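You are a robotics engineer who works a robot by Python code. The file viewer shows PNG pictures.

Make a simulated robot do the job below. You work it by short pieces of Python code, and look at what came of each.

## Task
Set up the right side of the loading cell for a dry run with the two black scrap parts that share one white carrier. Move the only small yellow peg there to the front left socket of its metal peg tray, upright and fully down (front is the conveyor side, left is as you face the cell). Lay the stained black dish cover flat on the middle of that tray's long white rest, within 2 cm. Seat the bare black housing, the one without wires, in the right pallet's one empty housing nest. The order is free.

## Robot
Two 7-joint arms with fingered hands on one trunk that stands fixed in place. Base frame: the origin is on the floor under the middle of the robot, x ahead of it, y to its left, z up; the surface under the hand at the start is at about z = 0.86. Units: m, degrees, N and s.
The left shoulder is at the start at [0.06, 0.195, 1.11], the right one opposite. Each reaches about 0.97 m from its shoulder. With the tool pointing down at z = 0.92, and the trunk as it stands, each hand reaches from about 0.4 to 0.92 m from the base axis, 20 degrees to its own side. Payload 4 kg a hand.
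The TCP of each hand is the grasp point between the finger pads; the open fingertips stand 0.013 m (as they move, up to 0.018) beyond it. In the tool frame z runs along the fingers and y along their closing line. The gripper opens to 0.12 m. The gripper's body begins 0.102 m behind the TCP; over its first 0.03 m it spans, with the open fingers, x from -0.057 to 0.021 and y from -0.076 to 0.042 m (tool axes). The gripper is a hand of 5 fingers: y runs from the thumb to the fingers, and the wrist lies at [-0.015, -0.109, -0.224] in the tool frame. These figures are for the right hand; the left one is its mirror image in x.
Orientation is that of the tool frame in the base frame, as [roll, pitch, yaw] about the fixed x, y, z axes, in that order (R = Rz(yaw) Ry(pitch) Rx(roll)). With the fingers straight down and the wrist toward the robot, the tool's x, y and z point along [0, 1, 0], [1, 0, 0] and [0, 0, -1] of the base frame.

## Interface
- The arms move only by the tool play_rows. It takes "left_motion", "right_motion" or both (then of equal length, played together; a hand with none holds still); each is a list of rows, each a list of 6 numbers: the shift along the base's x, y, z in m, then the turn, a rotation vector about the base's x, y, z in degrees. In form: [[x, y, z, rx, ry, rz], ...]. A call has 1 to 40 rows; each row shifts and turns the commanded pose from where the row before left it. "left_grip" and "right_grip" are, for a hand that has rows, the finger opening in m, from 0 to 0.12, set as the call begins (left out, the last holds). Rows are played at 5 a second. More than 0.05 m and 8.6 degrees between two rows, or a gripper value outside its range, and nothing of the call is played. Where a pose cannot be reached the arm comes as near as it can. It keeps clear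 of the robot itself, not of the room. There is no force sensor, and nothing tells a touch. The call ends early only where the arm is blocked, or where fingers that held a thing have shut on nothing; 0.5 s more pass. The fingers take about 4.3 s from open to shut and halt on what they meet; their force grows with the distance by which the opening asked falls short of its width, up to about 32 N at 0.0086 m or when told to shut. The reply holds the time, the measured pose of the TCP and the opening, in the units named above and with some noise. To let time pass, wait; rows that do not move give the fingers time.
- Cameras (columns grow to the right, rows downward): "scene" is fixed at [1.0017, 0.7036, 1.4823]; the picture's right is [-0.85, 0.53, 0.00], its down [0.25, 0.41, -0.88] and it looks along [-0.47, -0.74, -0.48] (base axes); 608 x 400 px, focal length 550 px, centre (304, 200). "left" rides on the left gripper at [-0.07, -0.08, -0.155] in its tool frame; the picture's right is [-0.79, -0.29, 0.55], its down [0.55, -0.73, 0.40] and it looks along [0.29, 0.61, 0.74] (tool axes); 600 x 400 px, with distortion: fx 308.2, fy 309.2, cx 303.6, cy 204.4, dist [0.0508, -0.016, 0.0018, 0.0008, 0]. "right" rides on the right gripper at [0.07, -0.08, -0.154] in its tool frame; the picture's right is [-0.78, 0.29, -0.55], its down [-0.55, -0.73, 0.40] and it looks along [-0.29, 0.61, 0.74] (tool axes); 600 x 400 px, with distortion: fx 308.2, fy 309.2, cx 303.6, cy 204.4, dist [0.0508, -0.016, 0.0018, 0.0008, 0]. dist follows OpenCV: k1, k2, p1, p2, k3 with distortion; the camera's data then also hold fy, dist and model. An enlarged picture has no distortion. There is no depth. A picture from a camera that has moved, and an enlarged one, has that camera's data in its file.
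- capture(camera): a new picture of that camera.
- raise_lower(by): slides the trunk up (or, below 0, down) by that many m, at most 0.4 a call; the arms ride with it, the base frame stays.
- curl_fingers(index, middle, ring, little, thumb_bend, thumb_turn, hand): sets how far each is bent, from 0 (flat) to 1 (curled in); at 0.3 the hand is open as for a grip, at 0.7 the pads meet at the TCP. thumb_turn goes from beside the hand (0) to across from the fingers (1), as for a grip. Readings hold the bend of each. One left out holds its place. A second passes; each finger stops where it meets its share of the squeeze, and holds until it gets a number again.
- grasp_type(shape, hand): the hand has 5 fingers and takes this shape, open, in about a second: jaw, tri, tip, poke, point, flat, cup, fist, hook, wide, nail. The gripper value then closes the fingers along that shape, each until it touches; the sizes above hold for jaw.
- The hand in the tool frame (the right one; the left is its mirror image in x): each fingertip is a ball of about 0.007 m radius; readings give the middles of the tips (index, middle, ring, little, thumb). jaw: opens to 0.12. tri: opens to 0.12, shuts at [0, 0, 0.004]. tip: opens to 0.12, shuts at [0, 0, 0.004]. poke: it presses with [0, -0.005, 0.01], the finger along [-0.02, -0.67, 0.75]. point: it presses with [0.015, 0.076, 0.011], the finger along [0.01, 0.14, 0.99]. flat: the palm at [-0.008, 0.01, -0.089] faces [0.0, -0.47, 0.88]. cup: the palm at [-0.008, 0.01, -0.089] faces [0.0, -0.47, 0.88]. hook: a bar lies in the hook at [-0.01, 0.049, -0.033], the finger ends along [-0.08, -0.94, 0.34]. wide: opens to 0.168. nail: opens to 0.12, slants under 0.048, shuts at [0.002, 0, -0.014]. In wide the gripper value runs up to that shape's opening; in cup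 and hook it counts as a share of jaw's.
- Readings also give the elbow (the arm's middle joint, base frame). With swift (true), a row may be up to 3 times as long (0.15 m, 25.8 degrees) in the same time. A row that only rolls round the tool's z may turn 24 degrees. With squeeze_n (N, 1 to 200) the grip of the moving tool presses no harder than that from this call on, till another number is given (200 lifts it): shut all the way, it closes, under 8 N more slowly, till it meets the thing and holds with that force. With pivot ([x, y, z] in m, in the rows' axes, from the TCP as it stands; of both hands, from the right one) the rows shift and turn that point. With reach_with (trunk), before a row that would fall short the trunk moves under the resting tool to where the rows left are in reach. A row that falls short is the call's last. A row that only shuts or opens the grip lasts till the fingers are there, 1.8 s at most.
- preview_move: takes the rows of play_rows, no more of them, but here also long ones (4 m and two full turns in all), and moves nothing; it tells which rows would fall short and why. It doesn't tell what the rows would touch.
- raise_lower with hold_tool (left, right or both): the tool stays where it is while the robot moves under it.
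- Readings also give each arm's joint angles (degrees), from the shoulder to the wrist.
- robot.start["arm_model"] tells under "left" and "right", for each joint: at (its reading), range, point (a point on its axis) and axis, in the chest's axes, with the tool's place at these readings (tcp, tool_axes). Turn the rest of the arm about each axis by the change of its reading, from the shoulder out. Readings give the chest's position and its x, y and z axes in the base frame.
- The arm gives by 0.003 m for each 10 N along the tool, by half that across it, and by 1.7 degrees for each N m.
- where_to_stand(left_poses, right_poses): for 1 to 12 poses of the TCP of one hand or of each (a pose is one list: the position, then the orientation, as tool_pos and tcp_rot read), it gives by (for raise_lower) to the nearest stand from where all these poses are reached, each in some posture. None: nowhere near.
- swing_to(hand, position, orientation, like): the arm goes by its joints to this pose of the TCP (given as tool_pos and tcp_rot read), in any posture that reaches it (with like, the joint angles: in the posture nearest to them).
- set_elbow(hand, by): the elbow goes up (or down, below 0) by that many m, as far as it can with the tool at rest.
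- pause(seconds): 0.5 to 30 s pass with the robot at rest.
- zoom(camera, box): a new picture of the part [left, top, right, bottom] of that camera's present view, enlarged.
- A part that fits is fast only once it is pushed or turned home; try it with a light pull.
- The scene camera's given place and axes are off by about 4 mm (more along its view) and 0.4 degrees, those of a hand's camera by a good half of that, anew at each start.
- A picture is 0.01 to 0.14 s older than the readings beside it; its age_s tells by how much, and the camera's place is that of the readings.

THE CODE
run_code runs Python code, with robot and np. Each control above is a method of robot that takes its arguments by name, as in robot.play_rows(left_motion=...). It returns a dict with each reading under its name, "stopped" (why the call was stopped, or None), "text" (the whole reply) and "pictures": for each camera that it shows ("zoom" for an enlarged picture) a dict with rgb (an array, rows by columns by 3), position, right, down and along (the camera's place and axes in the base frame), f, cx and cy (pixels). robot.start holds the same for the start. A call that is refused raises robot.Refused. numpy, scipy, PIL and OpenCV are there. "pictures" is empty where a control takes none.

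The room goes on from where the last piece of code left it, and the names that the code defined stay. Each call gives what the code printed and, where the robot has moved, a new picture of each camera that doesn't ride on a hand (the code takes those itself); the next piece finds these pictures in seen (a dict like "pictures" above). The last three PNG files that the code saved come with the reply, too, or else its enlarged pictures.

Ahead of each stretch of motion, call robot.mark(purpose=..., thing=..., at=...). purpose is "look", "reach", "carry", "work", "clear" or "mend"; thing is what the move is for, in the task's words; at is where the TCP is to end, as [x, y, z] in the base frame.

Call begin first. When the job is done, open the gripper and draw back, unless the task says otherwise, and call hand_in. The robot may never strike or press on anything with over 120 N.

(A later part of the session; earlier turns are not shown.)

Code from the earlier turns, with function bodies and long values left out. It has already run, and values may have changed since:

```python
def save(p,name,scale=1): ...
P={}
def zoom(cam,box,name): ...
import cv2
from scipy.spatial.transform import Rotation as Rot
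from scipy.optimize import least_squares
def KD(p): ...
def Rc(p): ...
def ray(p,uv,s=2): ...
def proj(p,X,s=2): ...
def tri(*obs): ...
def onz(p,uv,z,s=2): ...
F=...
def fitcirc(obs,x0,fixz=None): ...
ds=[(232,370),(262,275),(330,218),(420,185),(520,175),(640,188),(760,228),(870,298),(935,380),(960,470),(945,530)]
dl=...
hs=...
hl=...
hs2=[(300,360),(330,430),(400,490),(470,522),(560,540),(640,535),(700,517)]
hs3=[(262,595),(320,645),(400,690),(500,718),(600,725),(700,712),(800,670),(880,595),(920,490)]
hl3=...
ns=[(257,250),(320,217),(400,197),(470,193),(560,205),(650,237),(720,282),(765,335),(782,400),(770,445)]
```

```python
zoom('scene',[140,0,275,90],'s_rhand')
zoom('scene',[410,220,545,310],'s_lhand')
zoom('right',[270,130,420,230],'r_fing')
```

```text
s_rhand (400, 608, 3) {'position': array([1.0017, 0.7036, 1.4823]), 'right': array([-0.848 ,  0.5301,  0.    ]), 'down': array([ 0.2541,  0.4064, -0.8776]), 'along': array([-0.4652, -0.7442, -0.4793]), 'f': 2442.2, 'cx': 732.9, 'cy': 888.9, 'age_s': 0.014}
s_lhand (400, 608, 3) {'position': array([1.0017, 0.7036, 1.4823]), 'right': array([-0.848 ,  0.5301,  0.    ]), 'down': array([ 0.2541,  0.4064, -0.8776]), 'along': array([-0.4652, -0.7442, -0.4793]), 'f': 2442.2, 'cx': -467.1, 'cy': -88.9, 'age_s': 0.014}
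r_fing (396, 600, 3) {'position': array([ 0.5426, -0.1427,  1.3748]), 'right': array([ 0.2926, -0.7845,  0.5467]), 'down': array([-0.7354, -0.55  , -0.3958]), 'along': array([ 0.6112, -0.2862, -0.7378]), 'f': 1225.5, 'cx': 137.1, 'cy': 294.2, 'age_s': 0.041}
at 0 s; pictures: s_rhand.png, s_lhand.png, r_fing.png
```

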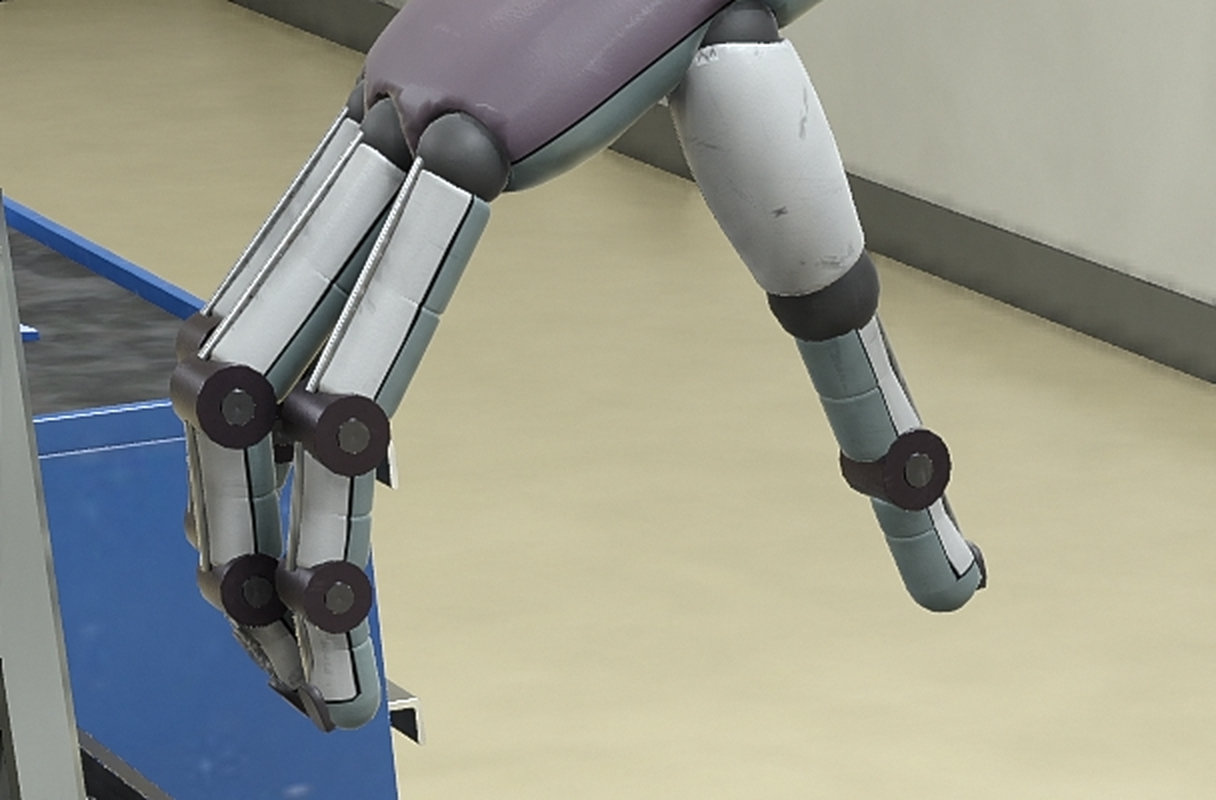

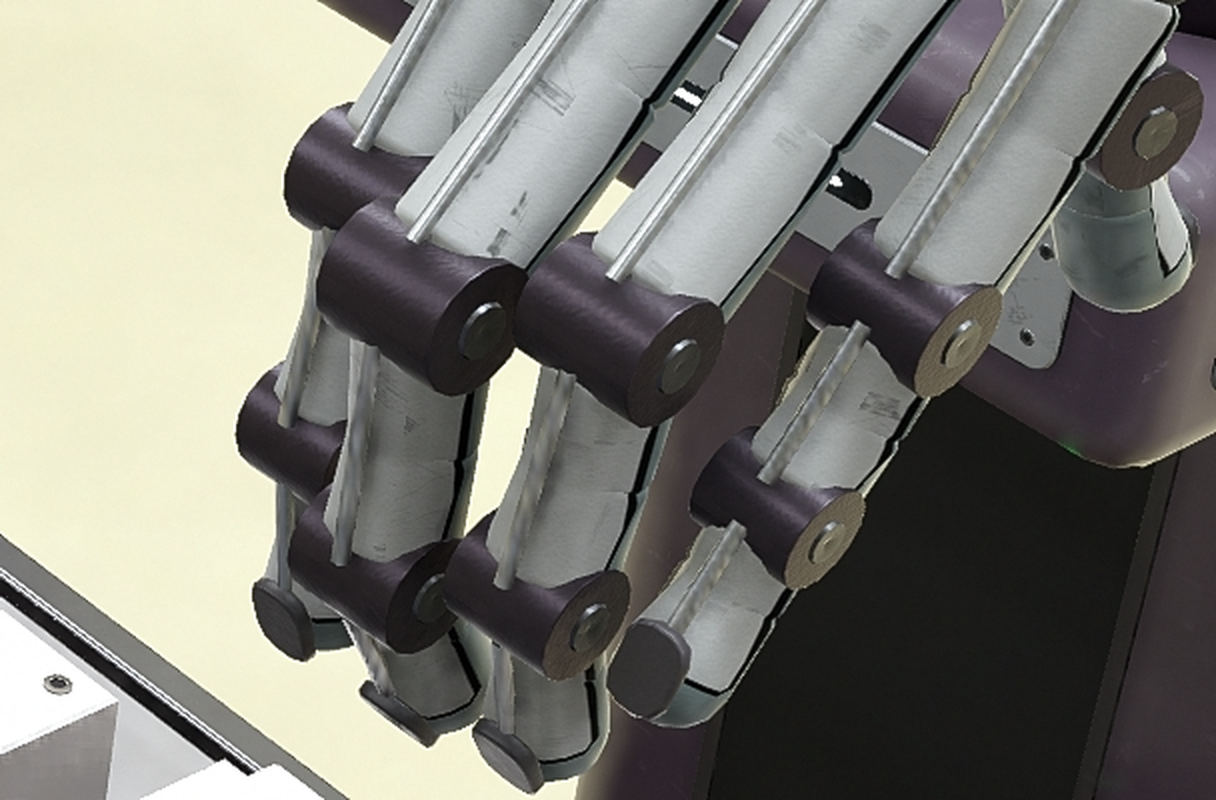

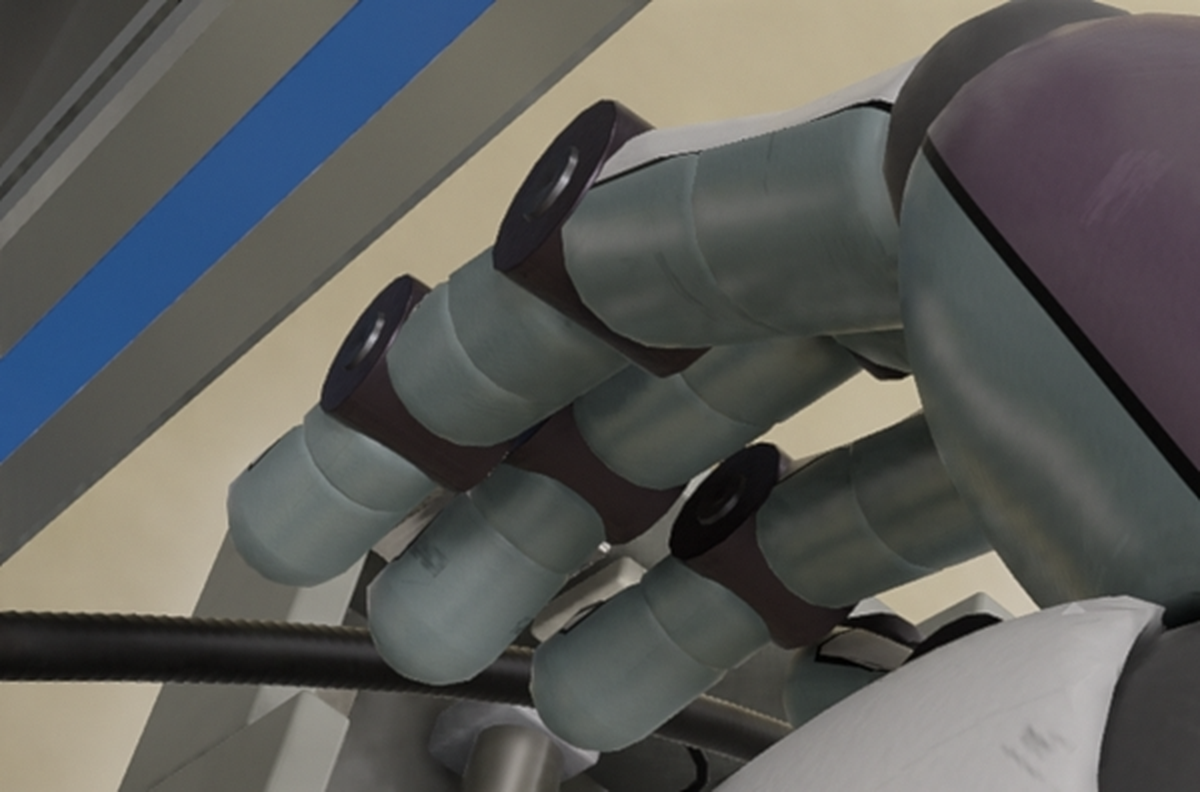

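```python
def az(n,uv):
    o,d=ray(n,uv); return o[:2],d[:2]/np.linalg.norm(d[:2])
def isect(a,b):
    t=np.linalg.solve(np.array([a[1],-b[1]]).T,b[0]-a[0]); return a[0]+a[1]*t[0]
for s in [(255,250),(307,250)]:
    for r in [(600,235),(700,265)]:
        print('alu',isect(az('scene0',s),az('right0',r)))
for s in [(644,400),(755,400)]:
    for r in [(300,150),(480,205)]:
        print('blue',isect(az('scene0',s),az('left0',r)))
print('sensor top corners')
print(tri(('s_tray',(399,522)),('r_tray',(487,58))),tri(('s_tray',(296,555)),('r_tray',(533,14))))
print('hose tie',tri(('scene0',(538,352)),('right0',(195,785))))
print('cable tie',tri(('scene0',(351,434)),('right0',(390,463))))
def Rt(rd,h): return Rot.from_euler('xyz',rd[h+'_tcp_rot'],degrees=True).as_matrix()
def tips(rd,h): return np.array(rd[h+'_tool_pos'])+np.array(rd[h+'_fingertips'])@Rt(rd,h).T
st=robot.start
print(proj('s_rhand',tips(st,'right')));print(proj('s_lhand',tips(st,'left')));print(proj('r_fing',tips(st,'right')))
for a,b in [((463,113),(711,337)),((731,178),(654,499)),((815,370),(447,523))]:
    X,e=tri(('s_house',a),('l_house',b)); d=X[:2]-[0.6121,0.2895]; print('clip',X,np.hypot(*d),np.degrees(np.arctan2(d[1],d[0])))
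```

```text
alu [ 0.7943 -0.1807]
alu [ 0.7842 -0.2236]
alu [ 0.753  -0.1744]
alu [ 0.743  -0.2098]
blue [0.8569 0.4901]
blue [0.8177 0.4324]
blue [0.7964 0.4647]
blue [0.7521 0.4132]
sensor top corners
(array([ 0.8749, -0.0091,  0.9425]), [0.0004, 0.0004]) (array([ 0.8979, -0.0089,  0.9425]), [0.0011, 0.0011])
hose tie (array([ 0.5385, -0.1709,  0.9979]), [0.0008, 0.0008])
cable tie (array([ 0.7349, -0.1693,  0.9638]), [0.0027, 0.0027])
[[345.6195 676.9534]
 [314.5167 655.4364]
 [275.7976 610.5224]
 [237.3271 504.4453]
 [948.5985 559.9684]]
[[ 342.6758  568.0638]
 [ 454.7651  649.6647]
 [ 572.479   696.0877]
 [ 696.3582  644.0912]
 [1152.7675  235.5937]]
[[ 333.3218  478.7494]
 [ 476.2749  582.2908]
 [ 644.2726  642.7752]
 [ 896.3908  655.5801]
 [-194.9668 2124.18  ]]
clip [0.6035 0.2658 0.9586] 0.025162728688866515 -109.88408121804798
clip [0.5875 0.2859 0.9584] 0.024883597837983877 -171.68367193189533
clip [0.5979 0.3098 0.9588] 0.024743231527306654 124.93618390063995
at 0 s; pictures: none, as the robot has not moved
```

```python
from scipy.special import comb
from scipy.spatial.transform import Slerp
def Ryaw(psi,tilt=(0,0,0)):
    return Rot.from_rotvec(np.radians(tilt))*Rot.from_euler('xyz',[180,0,90+psi],degrees=True)
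CMD={h:[np.array(st[h+'_tool_pos']),Ryaw(0)] for h in ['left','right']}
def bez(pts,t):
    n=len(pts)-1; t=np.asarray(t)[:,None]
    return sum(comb(n,i)*t**i*(1-t)**(n-i)*np.array(p,float) for i,p in enumerate(pts))
def plan(h,ctrl,R1=None,n=10,rspan=(0,1)):
    p0,R0=CMD[h]; R1=R0 if R1 is None else R1
    c=bez([p0]+list(ctrl),np.linspace(0,1,400)); s=np.r_[0,np.cumsum(np.linalg.norm(np.diff(c,axis=0),axis=1))]
    u=np.linspace(0,1,n+1); e=u*u*(3-2*u) if n>2 else u
    pos=np.stack([np.interp(e*s[-1],s,c[:,i]) for i in range(3)],1)
    rv=(R1*R0.inv()).as_rotvec(degrees=True)
    w=np.clip((u-rspan[0])/(rspan[1]-rspan[0]),0,1); w=w*w*(3-2*w)
    rows=np.c_[np.diff(pos,axis=0),np.diff(w)[:,None]*rv]
    return rows,pos,R1
def show(rd,h):
    print('t',rd['time_s'],'stopped',rd['stopped'])
    for k in ['tool_pos','tcp_rot','gripper_width','shape','bend','fingertips','joint angles','elbow']: print(' ',k,rd[h+'_'+k])
    print('  chest',rd['chest position'],'cmd',CMD[h][0])
def go(h,ctrl,R1=None,n=10,grip=None,rspan=(0,1),**kw):
    rows,pos,R1=plan(h,ctrl,R1,n,rspan)
    a={h+'_motion':rows.tolist()}
    if grip is not None: a[h+'_grip']=grip
    rd=robot.play_rows(**a,**kw); CMD[h]=[pos[-1],R1]; show(rd,h); return rd
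rows,pos,_=plan('right',[(0.60,-0.02,1.18),(0.76,-0.035,1.10),(0.805,-0.0375,1.025)],n=14)
print(pos); print(robot.preview_move(right_motion=rows.tolist()+[[0.026,0,-0.07,0,0,0],[-0.092,0,0,0,0,0]])['text'])
print(robot.preview_move(left_motion=[[0.04,-0.117,-0.18,0,0,-50],[-0.088,-0.1,0,0,0,0],[0,0.1,0,0,0,-40],[0.29,-0.367,0.02,0,0,40]])['text'])
```

```text
[[ 0.6226 -0.2122  1.2203]
 [ 0.622  -0.207   1.2192]
 [ 0.6209 -0.1923  1.2158]
 [ 0.6205 -0.1699  1.2099]
 [ 0.6232 -0.1418  1.2007]
 [ 0.6318 -0.1112  1.1875]
 [ 0.6485 -0.0826  1.1697]
 [ 0.6729 -0.0605  1.1483]
 [ 0.7015 -0.0466  1.1252]
 [ 0.7303 -0.0393  1.102 ]
 [ 0.7564 -0.0366  1.0796]
 [ 0.7779 -0.0363  1.0591]
 [ 0.7932 -0.0368  1.0417]
 [ 0.8021 -0.0373  1.0296]
 [ 0.805  -0.0375  1.025 ]]
every row is in reach
right fingertips at the last pose, as now bent (base frame): [[0.804, -0.033, 0.951], [0.804, -0.05, 0.951], [0.805, -0.067, 0.956], [0.806, -0.082, 0.974], [0.67, -0.039, 0.954]]
every row is in reach
left fingertips at the last pose, as now bent (base frame): [[0.852, -0.133, 0.979], [0.865, -0.122, 0.979], [0.879, -0.112, 0.984], [0.891, -0.103, 1.002], [0.77, -0.027, 0.982]]
at 0 s; pictures: scene
```

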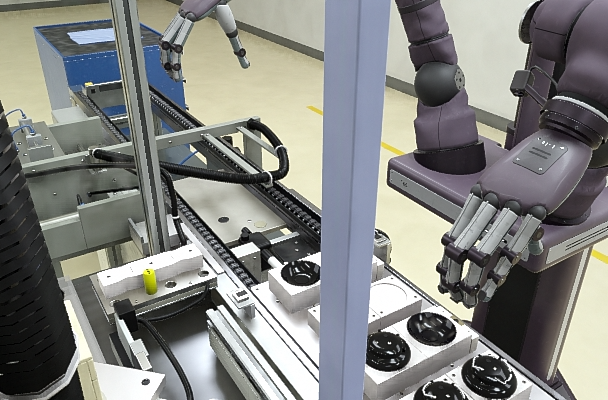

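```python
robot.mark(purpose='reach',thing='small yellow peg',at=[0.831,-0.0375,0.956])
rd=robot.grasp_type(shape='tri',hand='right'); show(rd,'right')
rd=go('right',[(0.60,-0.02,1.18),(0.76,-0.035,1.10),(0.805,-0.0375,1.025)],n=14,grip=0.045)
RD={}
def cap(c,name,sv=True):
    r=robot.capture(camera=c); P[name]=r['pictures'][c]; RD[name]=r
    if sv: save(P[name],name+'.png',2)
    return P[name]
def zat(c,X,w,name):
    p=cap(c,'_tmp',False); u,v=proj(p,X,1)[0]; H,W=p['rgb'].shape[:2]; h=w*2/3
    l=int(np.clip(u-w/2,0,W-w)); t=int(np.clip(v-h/2,0,H-h))
    r=robot.zoom(camera=c,box=[l,t,l+w,int(t+h)]); P[name]=r['pictures']['zoom']; RD[name]=r; save(P[name],name+'.png',2)
cap('right','r1'); zat('right',(0.79,-0.05,0.93),270,'r1z'); zat('scene',(0.81,-0.04,0.98),180,'s1z')
```

```text
t 0.9 stopped None
  tool_pos [0.6224, -0.212, 1.2205]
  tcp_rot [-179.9, 0.1, 90.0]
  gripper_width 0.1201
  shape tri
  bend [0.3, 0.3, 0.92, 0.93, 0.3, 0.97]
  fingertips [[0.0088, 0.0672, 0.0045], [-0.0091, 0.0677, 0.0048], [-0.0226, -0.0113, -0.0588], [-0.0381, -0.0118, -0.0676], [0.001, -0.0664, 0.0017]]
  joint angles [-17.6, 9.4, -0.5, 94.9, -35.9, 48.3, 28.1]
  elbow [0.1497, -0.2869, 1.4397]
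  chest [0.0013, 0.0003, 1.1086] cmd [ 0.6226 -0.2122  1.2203]
t 5.0 stopped None
  tool_pos [0.8036, -0.041, 1.026]
  tcp_rot [-179.9, 0.1, 90.0]
  gripper_width 0.0443
  shape tri
  bend [0.55, 0.55, 0.95, 0.96, 0.55, 1.0]
  fingertips [[0.0092, 0.0298, 0.0052], [-0.0089, 0.03, 0.0049], [-0.0225, -0.0101, -0.0647], [-0.0375, -0.0114, -0.0735], [-0.0001, -0.03, 0.0037]]
  joint angles [-18.9, 53.1, 1.4, 65.6, -48.4, 39.5, 45.2]
  elbow [0.3484, -0.1619, 1.3159]
  chest [0.0026, 0.0007, 1.1091] cmd [ 0.805  -0.0375  1.025 ]
at 5 s; pictures: scene, r1.png, r1z.png, s1z.png
```

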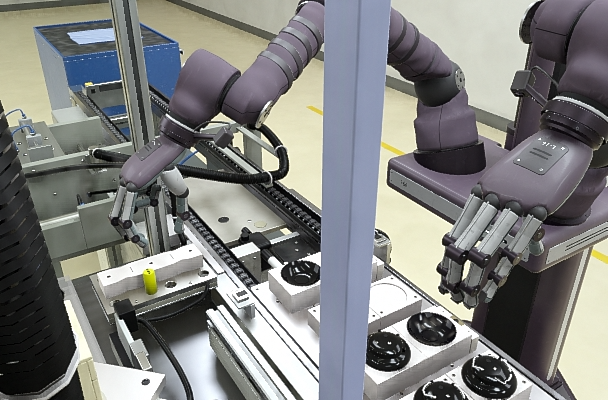

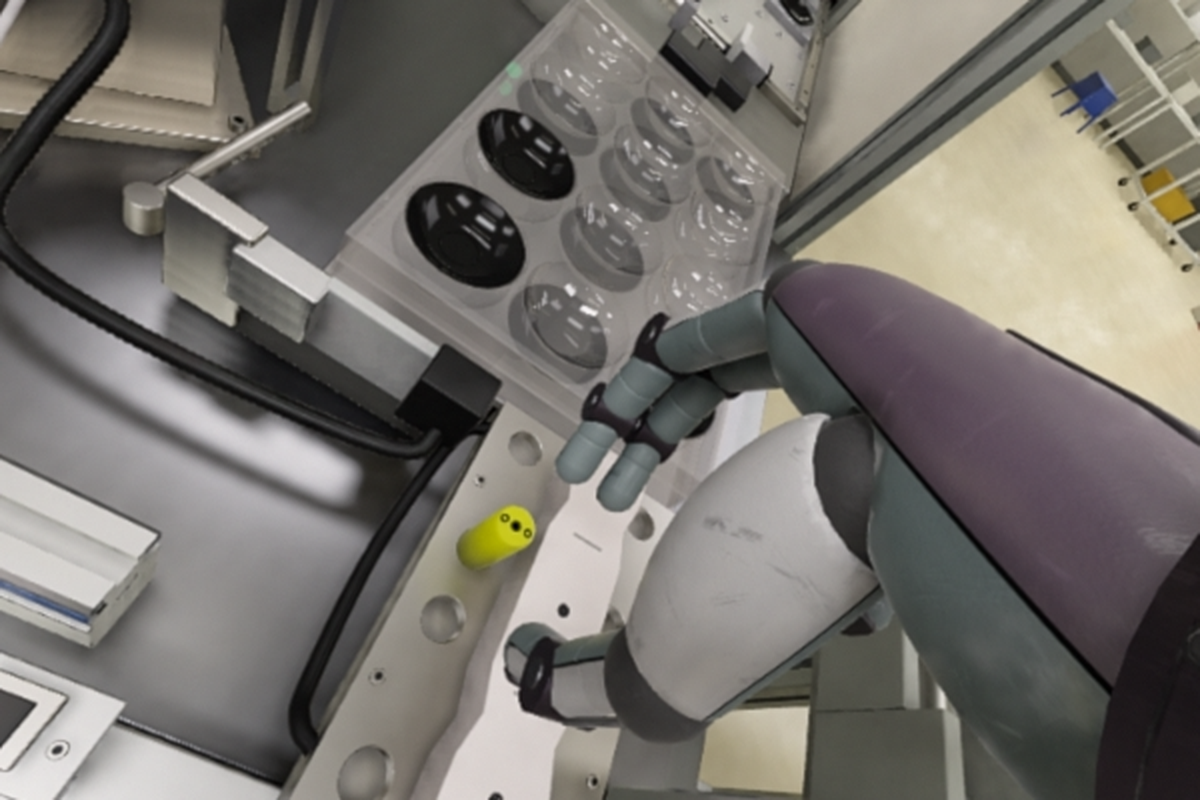

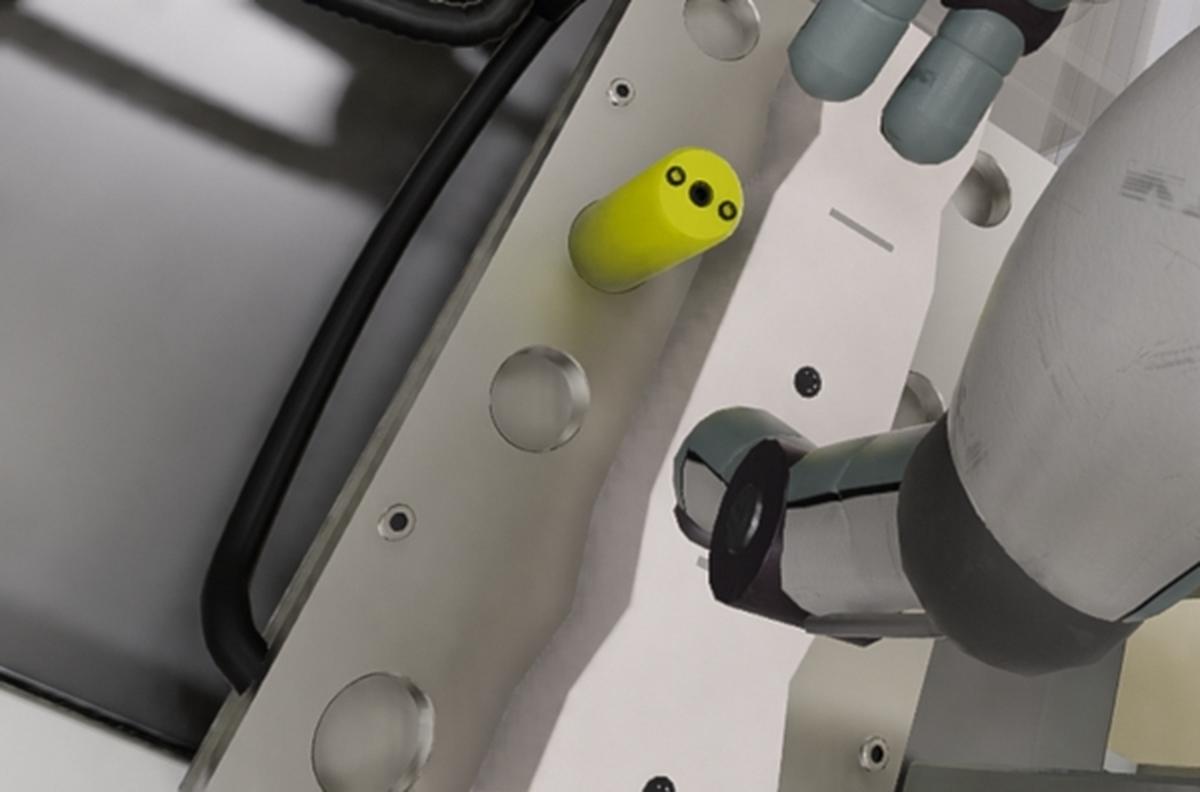

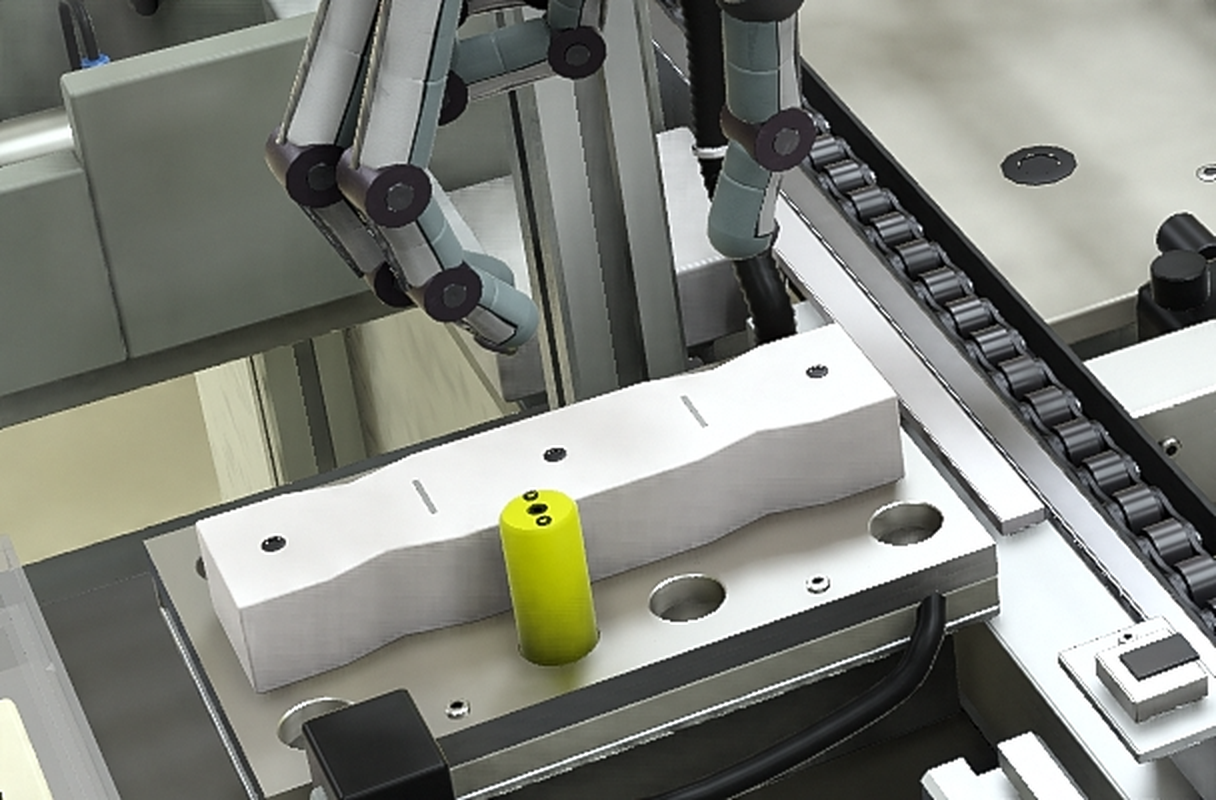

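```python
print(rd['text'][:600])
for n in ['r1','r1z','s1z']: print(RD[n]['time_s'],RD[n]['right_tool_pos'],RD[n]['right_tcp_rot'],P[n]['position'])
OBS={'pegtop':[('s_tray',(530,343)),('r_tray',(503,193)),('r1z',(701,193))],
'sockFL':[('s_tray',(899,356)),('r_tray',(249,509)),('r1z',(373,736))],
'sock2':[('s_tray',(680,430)),('r_tray',(400,352)),('r1z',(539,397))],
'screwF':[('s_tray',(811,415)),('r_tray',(278,393)),('r1z',(399,521))],
'restM':[('s_tray',(548,288)),('r_tray',(593,343)),('r1z',(807,381))],
'restF':[('s_tray',(810,205)),('r_tray',(429,531))],
'restB':[('s_tray',(266,377)),('r_tray',(729,187))],
'screwB':[('s_tray',(451,540)),('r1z',(623,90))],
'screwFR':[('r_tray',(649,618)),('r1z',(877,753))],
}
for k,o in OBS.items():
    print(k,*tri(*o), tri(*o[-2:]))
print(proj('r1z',tips(RD['r1z'],'right')));print(proj('s1z',tips(RD['s1z'],'right')))
print(tips(RD['r1z'],'right'))
print(tri(('r1z',(833,58)),('s1z',(511,320))),tri(('r1z',(925,120)),('s1z',(488,280))),tri(('r1z',(733,466)),('s1z',(738,229))))
```

```text
time_s: 5.0
left_tool_pos: [0.5724, 0.407, 1.1432]
left_tcp_rot: [-180.0, 0.1, 89.9]
left_gripper_width: 0.1195
left_shape: jaw
left_bend: [0.3, 0.3, 0.3, 0.3, 0.3, 0.97]
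left_fingertips: [[-0.0063, 0.067, 0.0045], [0.0108, 0.0667, 0.0049], [0.028, 0.0677, -0.0007], [0.0425, 0.0685, -0.0178], [0.0, -0.0665, 0.0022]]
left_joint angles: [9.2, 3.4, 0.4, 100.4, -17.3, 37.2, -5.3]
left_elbow: [0.1148, 0.3226, 1.4337]
right_tool_pos: [0.8036, -0.041, 1.026]
right_tcp_rot: [-179.9, 0.1, 90.0]
right_gripper_width: 0.0443
right_shape: tri
right_bend: [0.55, 0.55, 0.95, 0.96, 0.55, 1.0]
right_fingertips
Traceback (most recent call last):
  File "code11", line 3, in <module>
    for n in ['r1','r1z','s1z']: print(RD[n]['time_s'],RD[n]['right_tool_pos'],RD[n]['right_tcp_rot'],P[n]['position'])
                                       ~~~~~^^^^^^^^^^
KeyError: 'time_s'
at 5 s; pictures: none, as the robot has not moved
```

```python
print(RD['r1'].keys(),RD['r1']['text'])
for n in ['right0','r1','r1z']: print(P[n]['position'],P[n]['along'])
rd1=rd
OBS={'pegtop':[('s_tray',(530,343)),('r_tray',(503,193)),('r1z',(701,193))],
'sockFL':[('s_tray',(899,356)),('r_tray',(249,509)),('r1z',(373,736))],
'sock2':[('s_tray',(680,430)),('r_tray',(400,352)),('r1z',(539,397))],
'screwF':[('s_tray',(811,415)),('r_tray',(278,393)),('r1z',(399,521))],
'restM':[('s_tray',(548,288)),('r_tray',(593,343)),('r1z',(807,381))],
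'restF':[('s_tray',(810,205)),('r_tray',(429,531))],
'restB':[('s_tray',(266,377)),('r_tray',(729,187))],
'screwB':[('s_tray',(451,540)),('r1z',(623,90))],
'screwFR':[('r_tray',(649,618)),('r1z',(877,753))],
}
for k,o in OBS.items():
    print(k,*tri(*o), tri(*o[-2:]))
print(proj('r1z',tips(rd1,'right')));print(proj('s1z',tips(rd1,'right')))
print(tips(rd1,'right'))
print(tri(('r1z',(833,58)),('s1z',(511,320))),tri(('r1z',(925,120)),('s1z',(488,280))),tri(('r1z',(733,466)),('s1z',(738,229))))
r=robot.preview_move(right_motion=[[0,0,0,0,0,0]]); print(r.keys(),r['text'])
```

```text
dict_keys(['stopped', 'text', 'taken', 'pictures']) taken
[ 0.5426 -0.1427  1.3748] [ 0.6112 -0.2862 -0.7378]
[0.7237 0.0299 1.1808] [ 0.6113 -0.2862 -0.7378]
[0.7237 0.0299 1.1808] [ 0.6113 -0.2862 -0.7378]
pegtop [ 0.8313 -0.0394  0.9571] [0.0013, 0.0012, 0.0007] (array([ 0.8318, -0.0391,  0.9551]), [0.0005, 0.0005])
sockFL [ 0.7396 -0.0392  0.9176] [0.0014, 0.0014, 0.0012] (array([ 0.74  , -0.0388,  0.9138]), [0.0004, 0.0004])
sock2 [ 0.7982 -0.0392  0.9176] [0.0016, 0.0014, 0.0008] (array([ 0.7986, -0.0389,  0.9148]), [0.0005, 0.0005])
screwF [ 0.7689 -0.026   0.9193] [0.0012, 0.0012, 0.0007] (array([ 0.7693, -0.0256,  0.9166]), [0.0005, 0.0005])
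restM [ 0.8158 -0.0777  0.9444] [0.0015, 0.0012, 0.0008] (array([ 0.8162, -0.0775,  0.9424]), [0.0005, 0.0005])
restF [ 0.7455 -0.0781  0.9449] [0.0012, 0.0012] (array([ 0.7455, -0.0781,  0.9449]), [0.0012, 0.0012])
restB [ 0.8859 -0.0783  0.9441] [0.0015, 0.0015] (array([ 0.8859, -0.0783,  0.9441]), [0.0015, 0.0015])
screwB [ 0.8609 -0.0257  0.9197] [0.0006, 0.0006] (array([ 0.8609, -0.0257,  0.9197]), [0.0006, 0.0006])
screwFR [ 0.7689 -0.1294  0.9171] [0.0005, 0.0005] (array([ 0.7689, -0.1294,  0.9171]), [0.0005, 0.0005])
[[ 857.682    45.8082]
 [ 955.3056  107.7066]
 [1359.5597  295.2548]
 [1539.2288  363.0204]
 [ 770.434   470.7577]]
[[ 505.6632  307.838 ]
 [ 480.5005  271.2656]
 [ 588.9853  -56.3742]
 [ 568.4716 -115.7354]
 [ 737.2743  212.4303]]
[[ 0.8334 -0.0318  1.0207]
 [ 0.8336 -0.0499  1.0211]
 [ 0.7936 -0.0634  1.0908]
 [ 0.7923 -0.0784  1.0996]
 [ 0.7736 -0.0411  1.0224]]
(array([ 0.8324, -0.0308,  1.0171]), [0.0007, 0.0007]) (array([ 0.8318, -0.0481,  1.0182]), [0.0011, 0.0011]) (array([ 0.7739, -0.0384,  1.0188]), [0.0009, 0.0009])
dict_keys(['stopped', 'text', 'every row is in reach', 'right fingertips at the last pose, as now bent (base frame)', 'pictures']) every row is in reach
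right fingertips at the last pose, as now bent (base frame): [[0.833, -0.03, 1.021], [0.833, -0.048, 1.021], [0.793, -0.062, 1.091], [0.792, -0.076, 1.099], [0.773, -0.039, 1.022]]
at 5 s; pictures: scene
```

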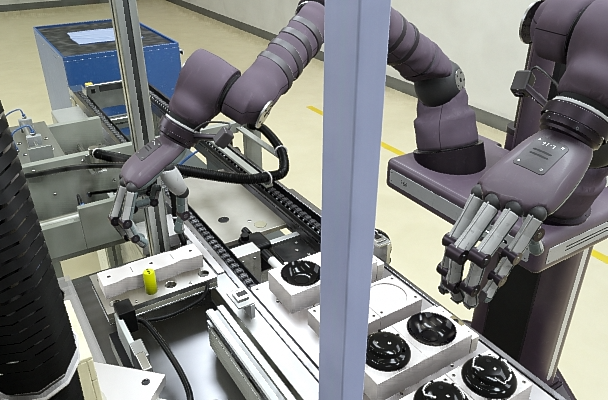

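```python
CAMT={'right':np.array([0.07,-0.08,-0.1545]),'left':np.array([-0.07,-0.08,-0.1546])}
CAMR={h:Rt(st,h).T@Rc(P[h+'0']) for h in ['left','right']}
def campose(p,h):
    R=Rc(p)@CAMR[h].T; return np.array(p['position'])-R@CAMT[h],Rot.from_matrix(R)
def cur(h):
    return campose(cap(h,'_c',False),h)
for i in range(3): a=cur('right'); print(a[0],a[1].as_euler('xyz',degrees=True))
CMD['right'][0]=np.array([0.8037,-0.0398,1.0263])
rd=go('right',[(0.832,-0.0397,1.0),(0.832,-0.0397,0.985),(0.832,-0.0397,0.956)],n=7,grip=0.04)
print(cur('right')[0])
zat('right',(0.83,-0.04,0.945),150,'r2z'); zat('scene',(0.83,-0.04,0.95),105,'s2z')
```

```text
[ 0.8035 -0.0401  1.0262] [-179.904     0.0099   90.009 ]
[ 0.8035 -0.0401  1.0262] [-179.904     0.0099   90.009 ]
[ 0.8035 -0.0401  1.0262] [-179.904     0.0099   90.009 ]
t 7.1 stopped None
  tool_pos [0.8304, -0.0387, 0.9554]
  tcp_rot [-179.9, 0.1, 90.0]
  gripper_width 0.0395
  shape tri
  bend [0.57, 0.57, 0.95, 0.96, 0.56, 1.0]
  fingertips [[0.0078, 0.0269, 0.0052], [-0.0094, 0.0273, 0.0053], [-0.0241, -0.01, -0.0657], [-0.0375, -0.0114, -0.0735], [-0.0004, -0.0284, 0.0027]]
  joint angles [-16.8, 62.3, 0.2, 59.2, -49.2, 35.5, 45.5]
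  elbow [0.378, -0.1485, 1.2657]
  chest [0.0026, 0.0007, 1.1091] cmd [ 0.832  -0.0397  0.956 ]
[ 0.8291 -0.0386  0.9543]
at 7 s; pictures: scene, r2z.png, s2z.png
```

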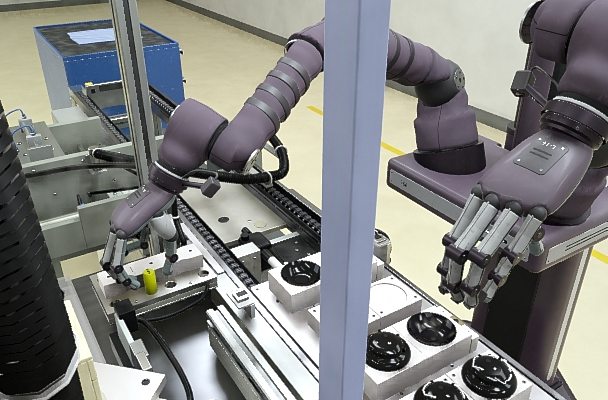

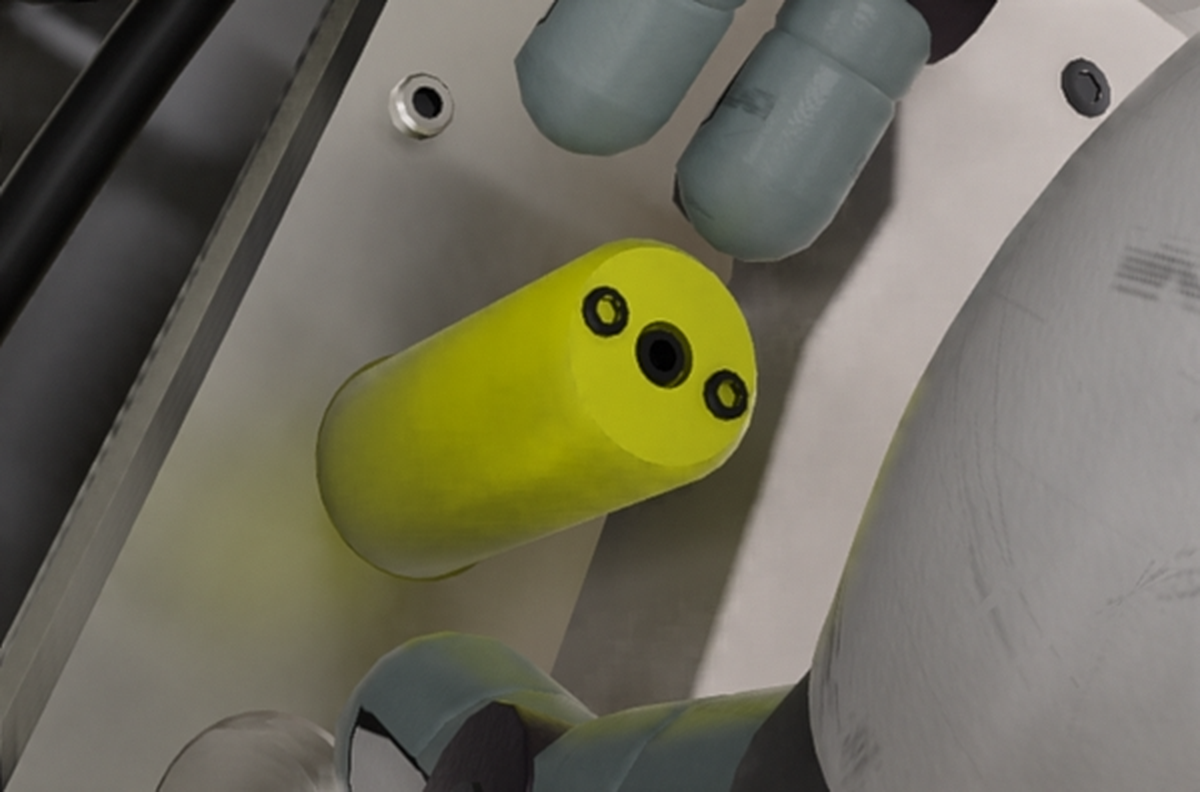

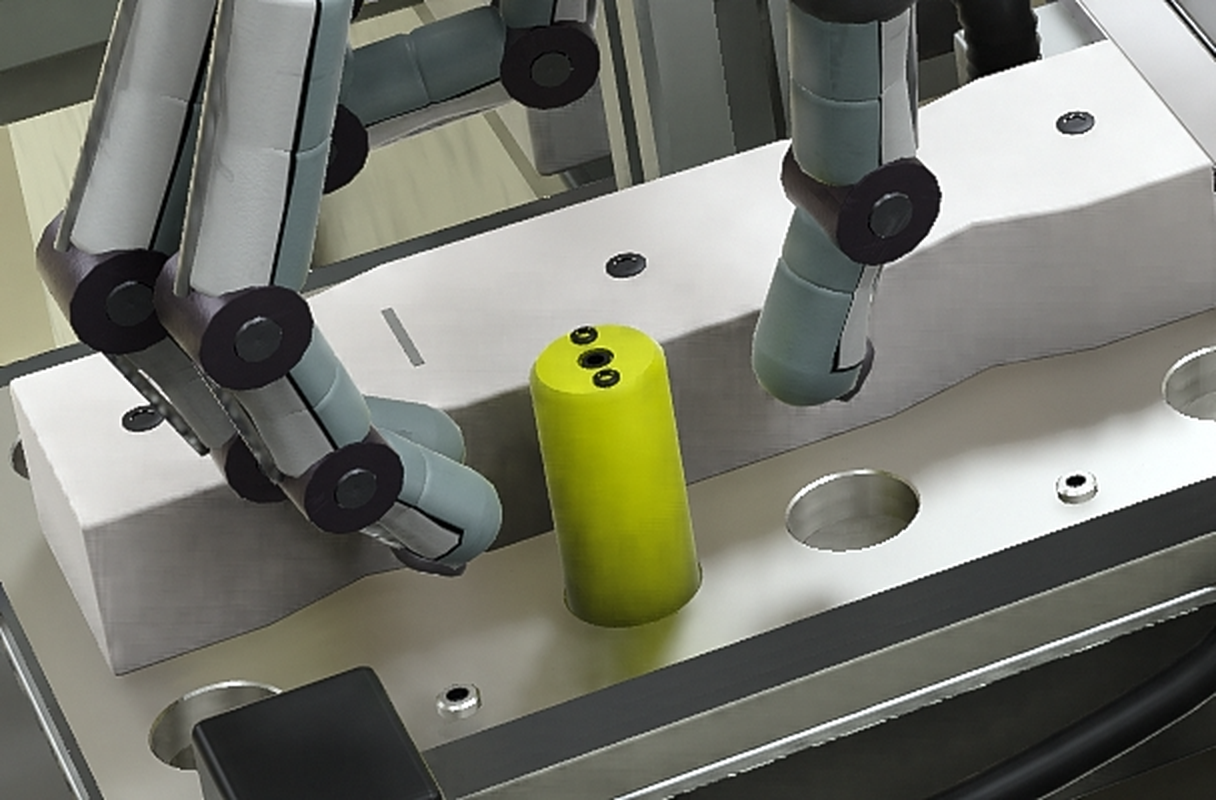

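```python
rd2=rd
for k,a,b in [('peg',(663,354),(595,358)),('idx',(597,72),(452,514)),('mid',(757,178),(418,445)),('th',(440,735),(803,358)),('screwB',(426,102),(458,696)),('restB',(1086,87),(142,418))]:
    print(k,*tri(('r2z',a),('s2z',b)))
print(tips(rd2,'right'))
print(tri(('r2z',(663,354)),('r1z',(701,193)),('r_tray',(503,193))))
print(campose(P['r2z'],'right')[0])
# peg and socket diameters
o=np.array(P['s2z']['position']); dd=np.linalg.norm(np.array([0.8313,-0.0394,0.94])-o)
a=ray('s2z',(546,485))[1];b=ray('s2z',(683,463))[1]; print('peg dia',np.arccos(a@b)*dd)
print(fitcirc([('r1z',[(313,745),(330,700),(380,673),(420,685),(434,720),(420,765),(320,775)])],[0.74,-0.04,0.917,0.01],0.9176))
```

```text
peg [ 0.8311 -0.0391  0.9573] [0.0015, 0.0015]
idx [ 0.8559 -0.0302  0.9458] [0.0015, 0.0015]
mid [ 0.8554 -0.0469  0.9466] [0.0017, 0.0017]
th [ 0.8025 -0.0372  0.9478] [0.0015, 0.0015]
screwB [ 0.8604 -0.0258  0.919 ] [0.0014, 0.0014]
restB [ 0.8862 -0.0782  0.9435] [0.0017, 0.0017]
[[ 0.8573 -0.0309  0.9501]
 [ 0.8577 -0.0481  0.9501]
 [ 0.8205 -0.0627  1.0212]
 [ 0.8191 -0.0761  1.029 ]
 [ 0.802  -0.0391  0.9528]]
(array([ 0.8315, -0.0391,  0.955 ]), [0.0005, 0.0008, 0.0003])
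[ 0.8291 -0.0386  0.9543]
peg dia 0.018879735086434934
(array([ 0.7403, -0.0383,  0.9176,  0.0092]), np.float64(0.0003437820379358983))
at 7 s; pictures: none, as the robot has not moved
```

```python
def rows(h,rs,grip=None,**kw):
    rs=np.array(rs,float); a={h+'_motion':rs.tolist()}
    if grip is not None: a[h+'_grip']=grip
    rd=robot.play_rows(**a,**kw)
    CMD[h][0]=CMD[h][0]+rs[:,:3].sum(0)
    for r in rs: CMD[h][1]=Rot.from_rotvec(r[3:],degrees=True)*CMD[h][1]
    show(rd,h); return rd
rd=rows('right',[[0.002,-0.0008,0.0005,0,0,0]]+[[0]*6]*7,grip=0.0,squeeze_n=12)
rd3=rd; print(cur('right')[0])
zat('right',(0.83,-0.04,0.945),150,'r3z'); zat('scene',(0.83,-0.04,0.95),105,'s3z')
```

```text
t 9.3 stopped None
  tool_pos [0.8333, -0.0398, 0.9556]
  tcp_rot [-179.9, 0.1, 90.0]
  gripper_width 0.0103
  shape tri
  bend [0.66, 0.68, 1.0, 1.0, 0.66, 1.0]
  fingertips [[0.0074, 0.0128, 0.0046], [-0.0089, 0.0102, 0.0054], [-0.024, -0.0082, -0.0749], [-0.0372, -0.0088, -0.0812], [0.0016, -0.0138, 0.0046]]
  joint angles [-16.5, 62.7, 0.7, 58.1, -49.1, 36.0, 44.8]
  elbow [0.3767, -0.15, 1.262]
  chest [0.0027, 0.0007, 1.1091] cmd [ 0.834  -0.0405  0.9565]
[ 0.831  -0.0396  0.9553]
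at 9 s; pictures: scene, r3z.png, s3z.png
```

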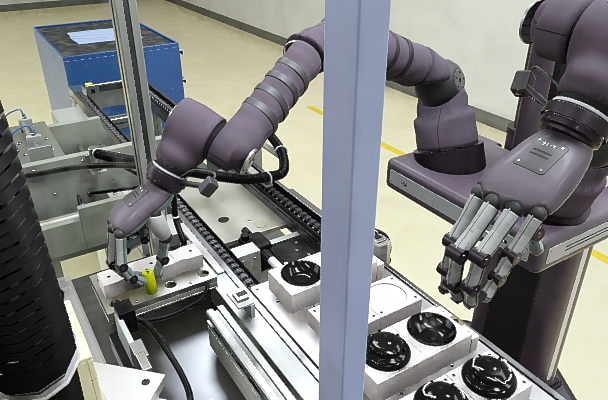

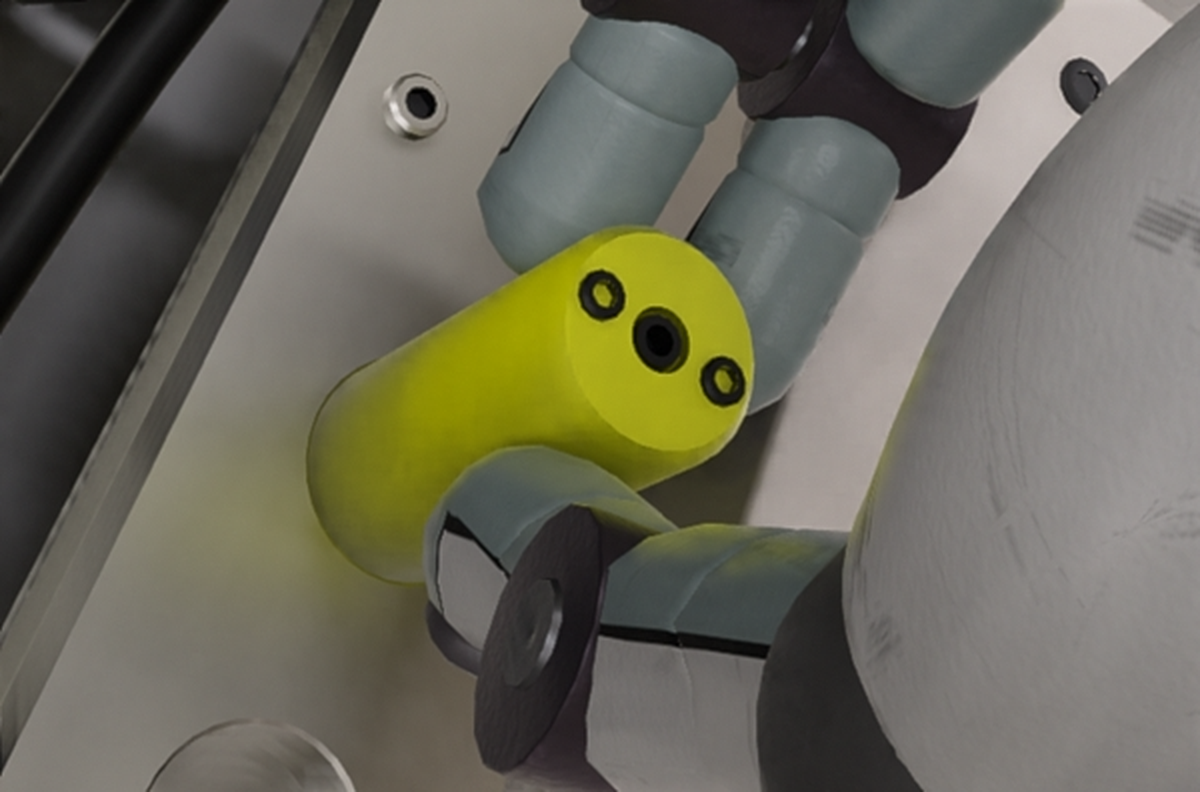

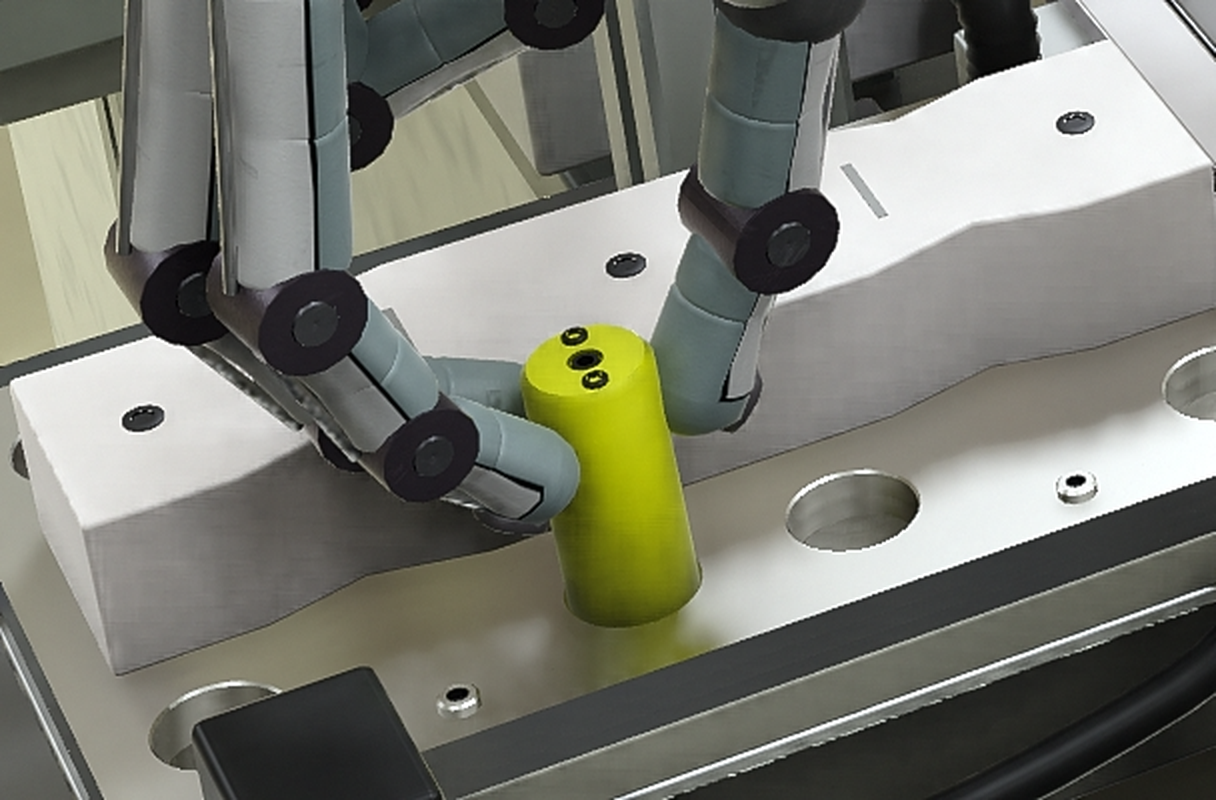

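```python
robot.mark(purpose='carry',thing='small yellow peg',at=[0.740,-0.0395,0.9555])
rs=[[0,0,0.003],[0,0,0.006],[0,0,0.008],[-0.008,0,0.005],[-0.02,0,0.001],[-0.026,0,0],[-0.022,0,-0.002],[-0.012,0,-0.004],[-0.0037,0,-0.005]]
rd=rows('right',[r+[0,0,0] for r in rs]); rd4=rd; print(cur('right')[0])
zat('right',(0.74,-0.04,0.945),150,'r4z'); zat('scene',(0.74,-0.04,0.945),105,'s4z')
```

```text
t 11.6 stopped None
  tool_pos [0.7404, -0.0413, 0.969]
  tcp_rot [-179.9, 0.1, 90.0]
  gripper_width 0.0088
  shape tri
  bend [0.66, 0.68, 1.0, 1.0, 0.66, 1.0]
  fingertips [[0.0083, 0.0121, 0.0049], [-0.0089, 0.0102, 0.0054], [-0.0247, -0.006, -0.0785], [-0.0382, -0.0074, -0.0839], [0.0016, -0.0138, 0.0046]]
  joint angles [-27.8, 46.8, -13.2, 89.8, -55.6, 23.0, 62.7]
  elbow [0.3149, -0.1523, 1.3527]
  chest [0.0023, 0.0007, 1.1091] cmd [ 0.7423 -0.0405  0.9685]
[ 0.7407 -0.0395  0.9706]
at 12 s; pictures: scene, r4z.png, s4z.png
```

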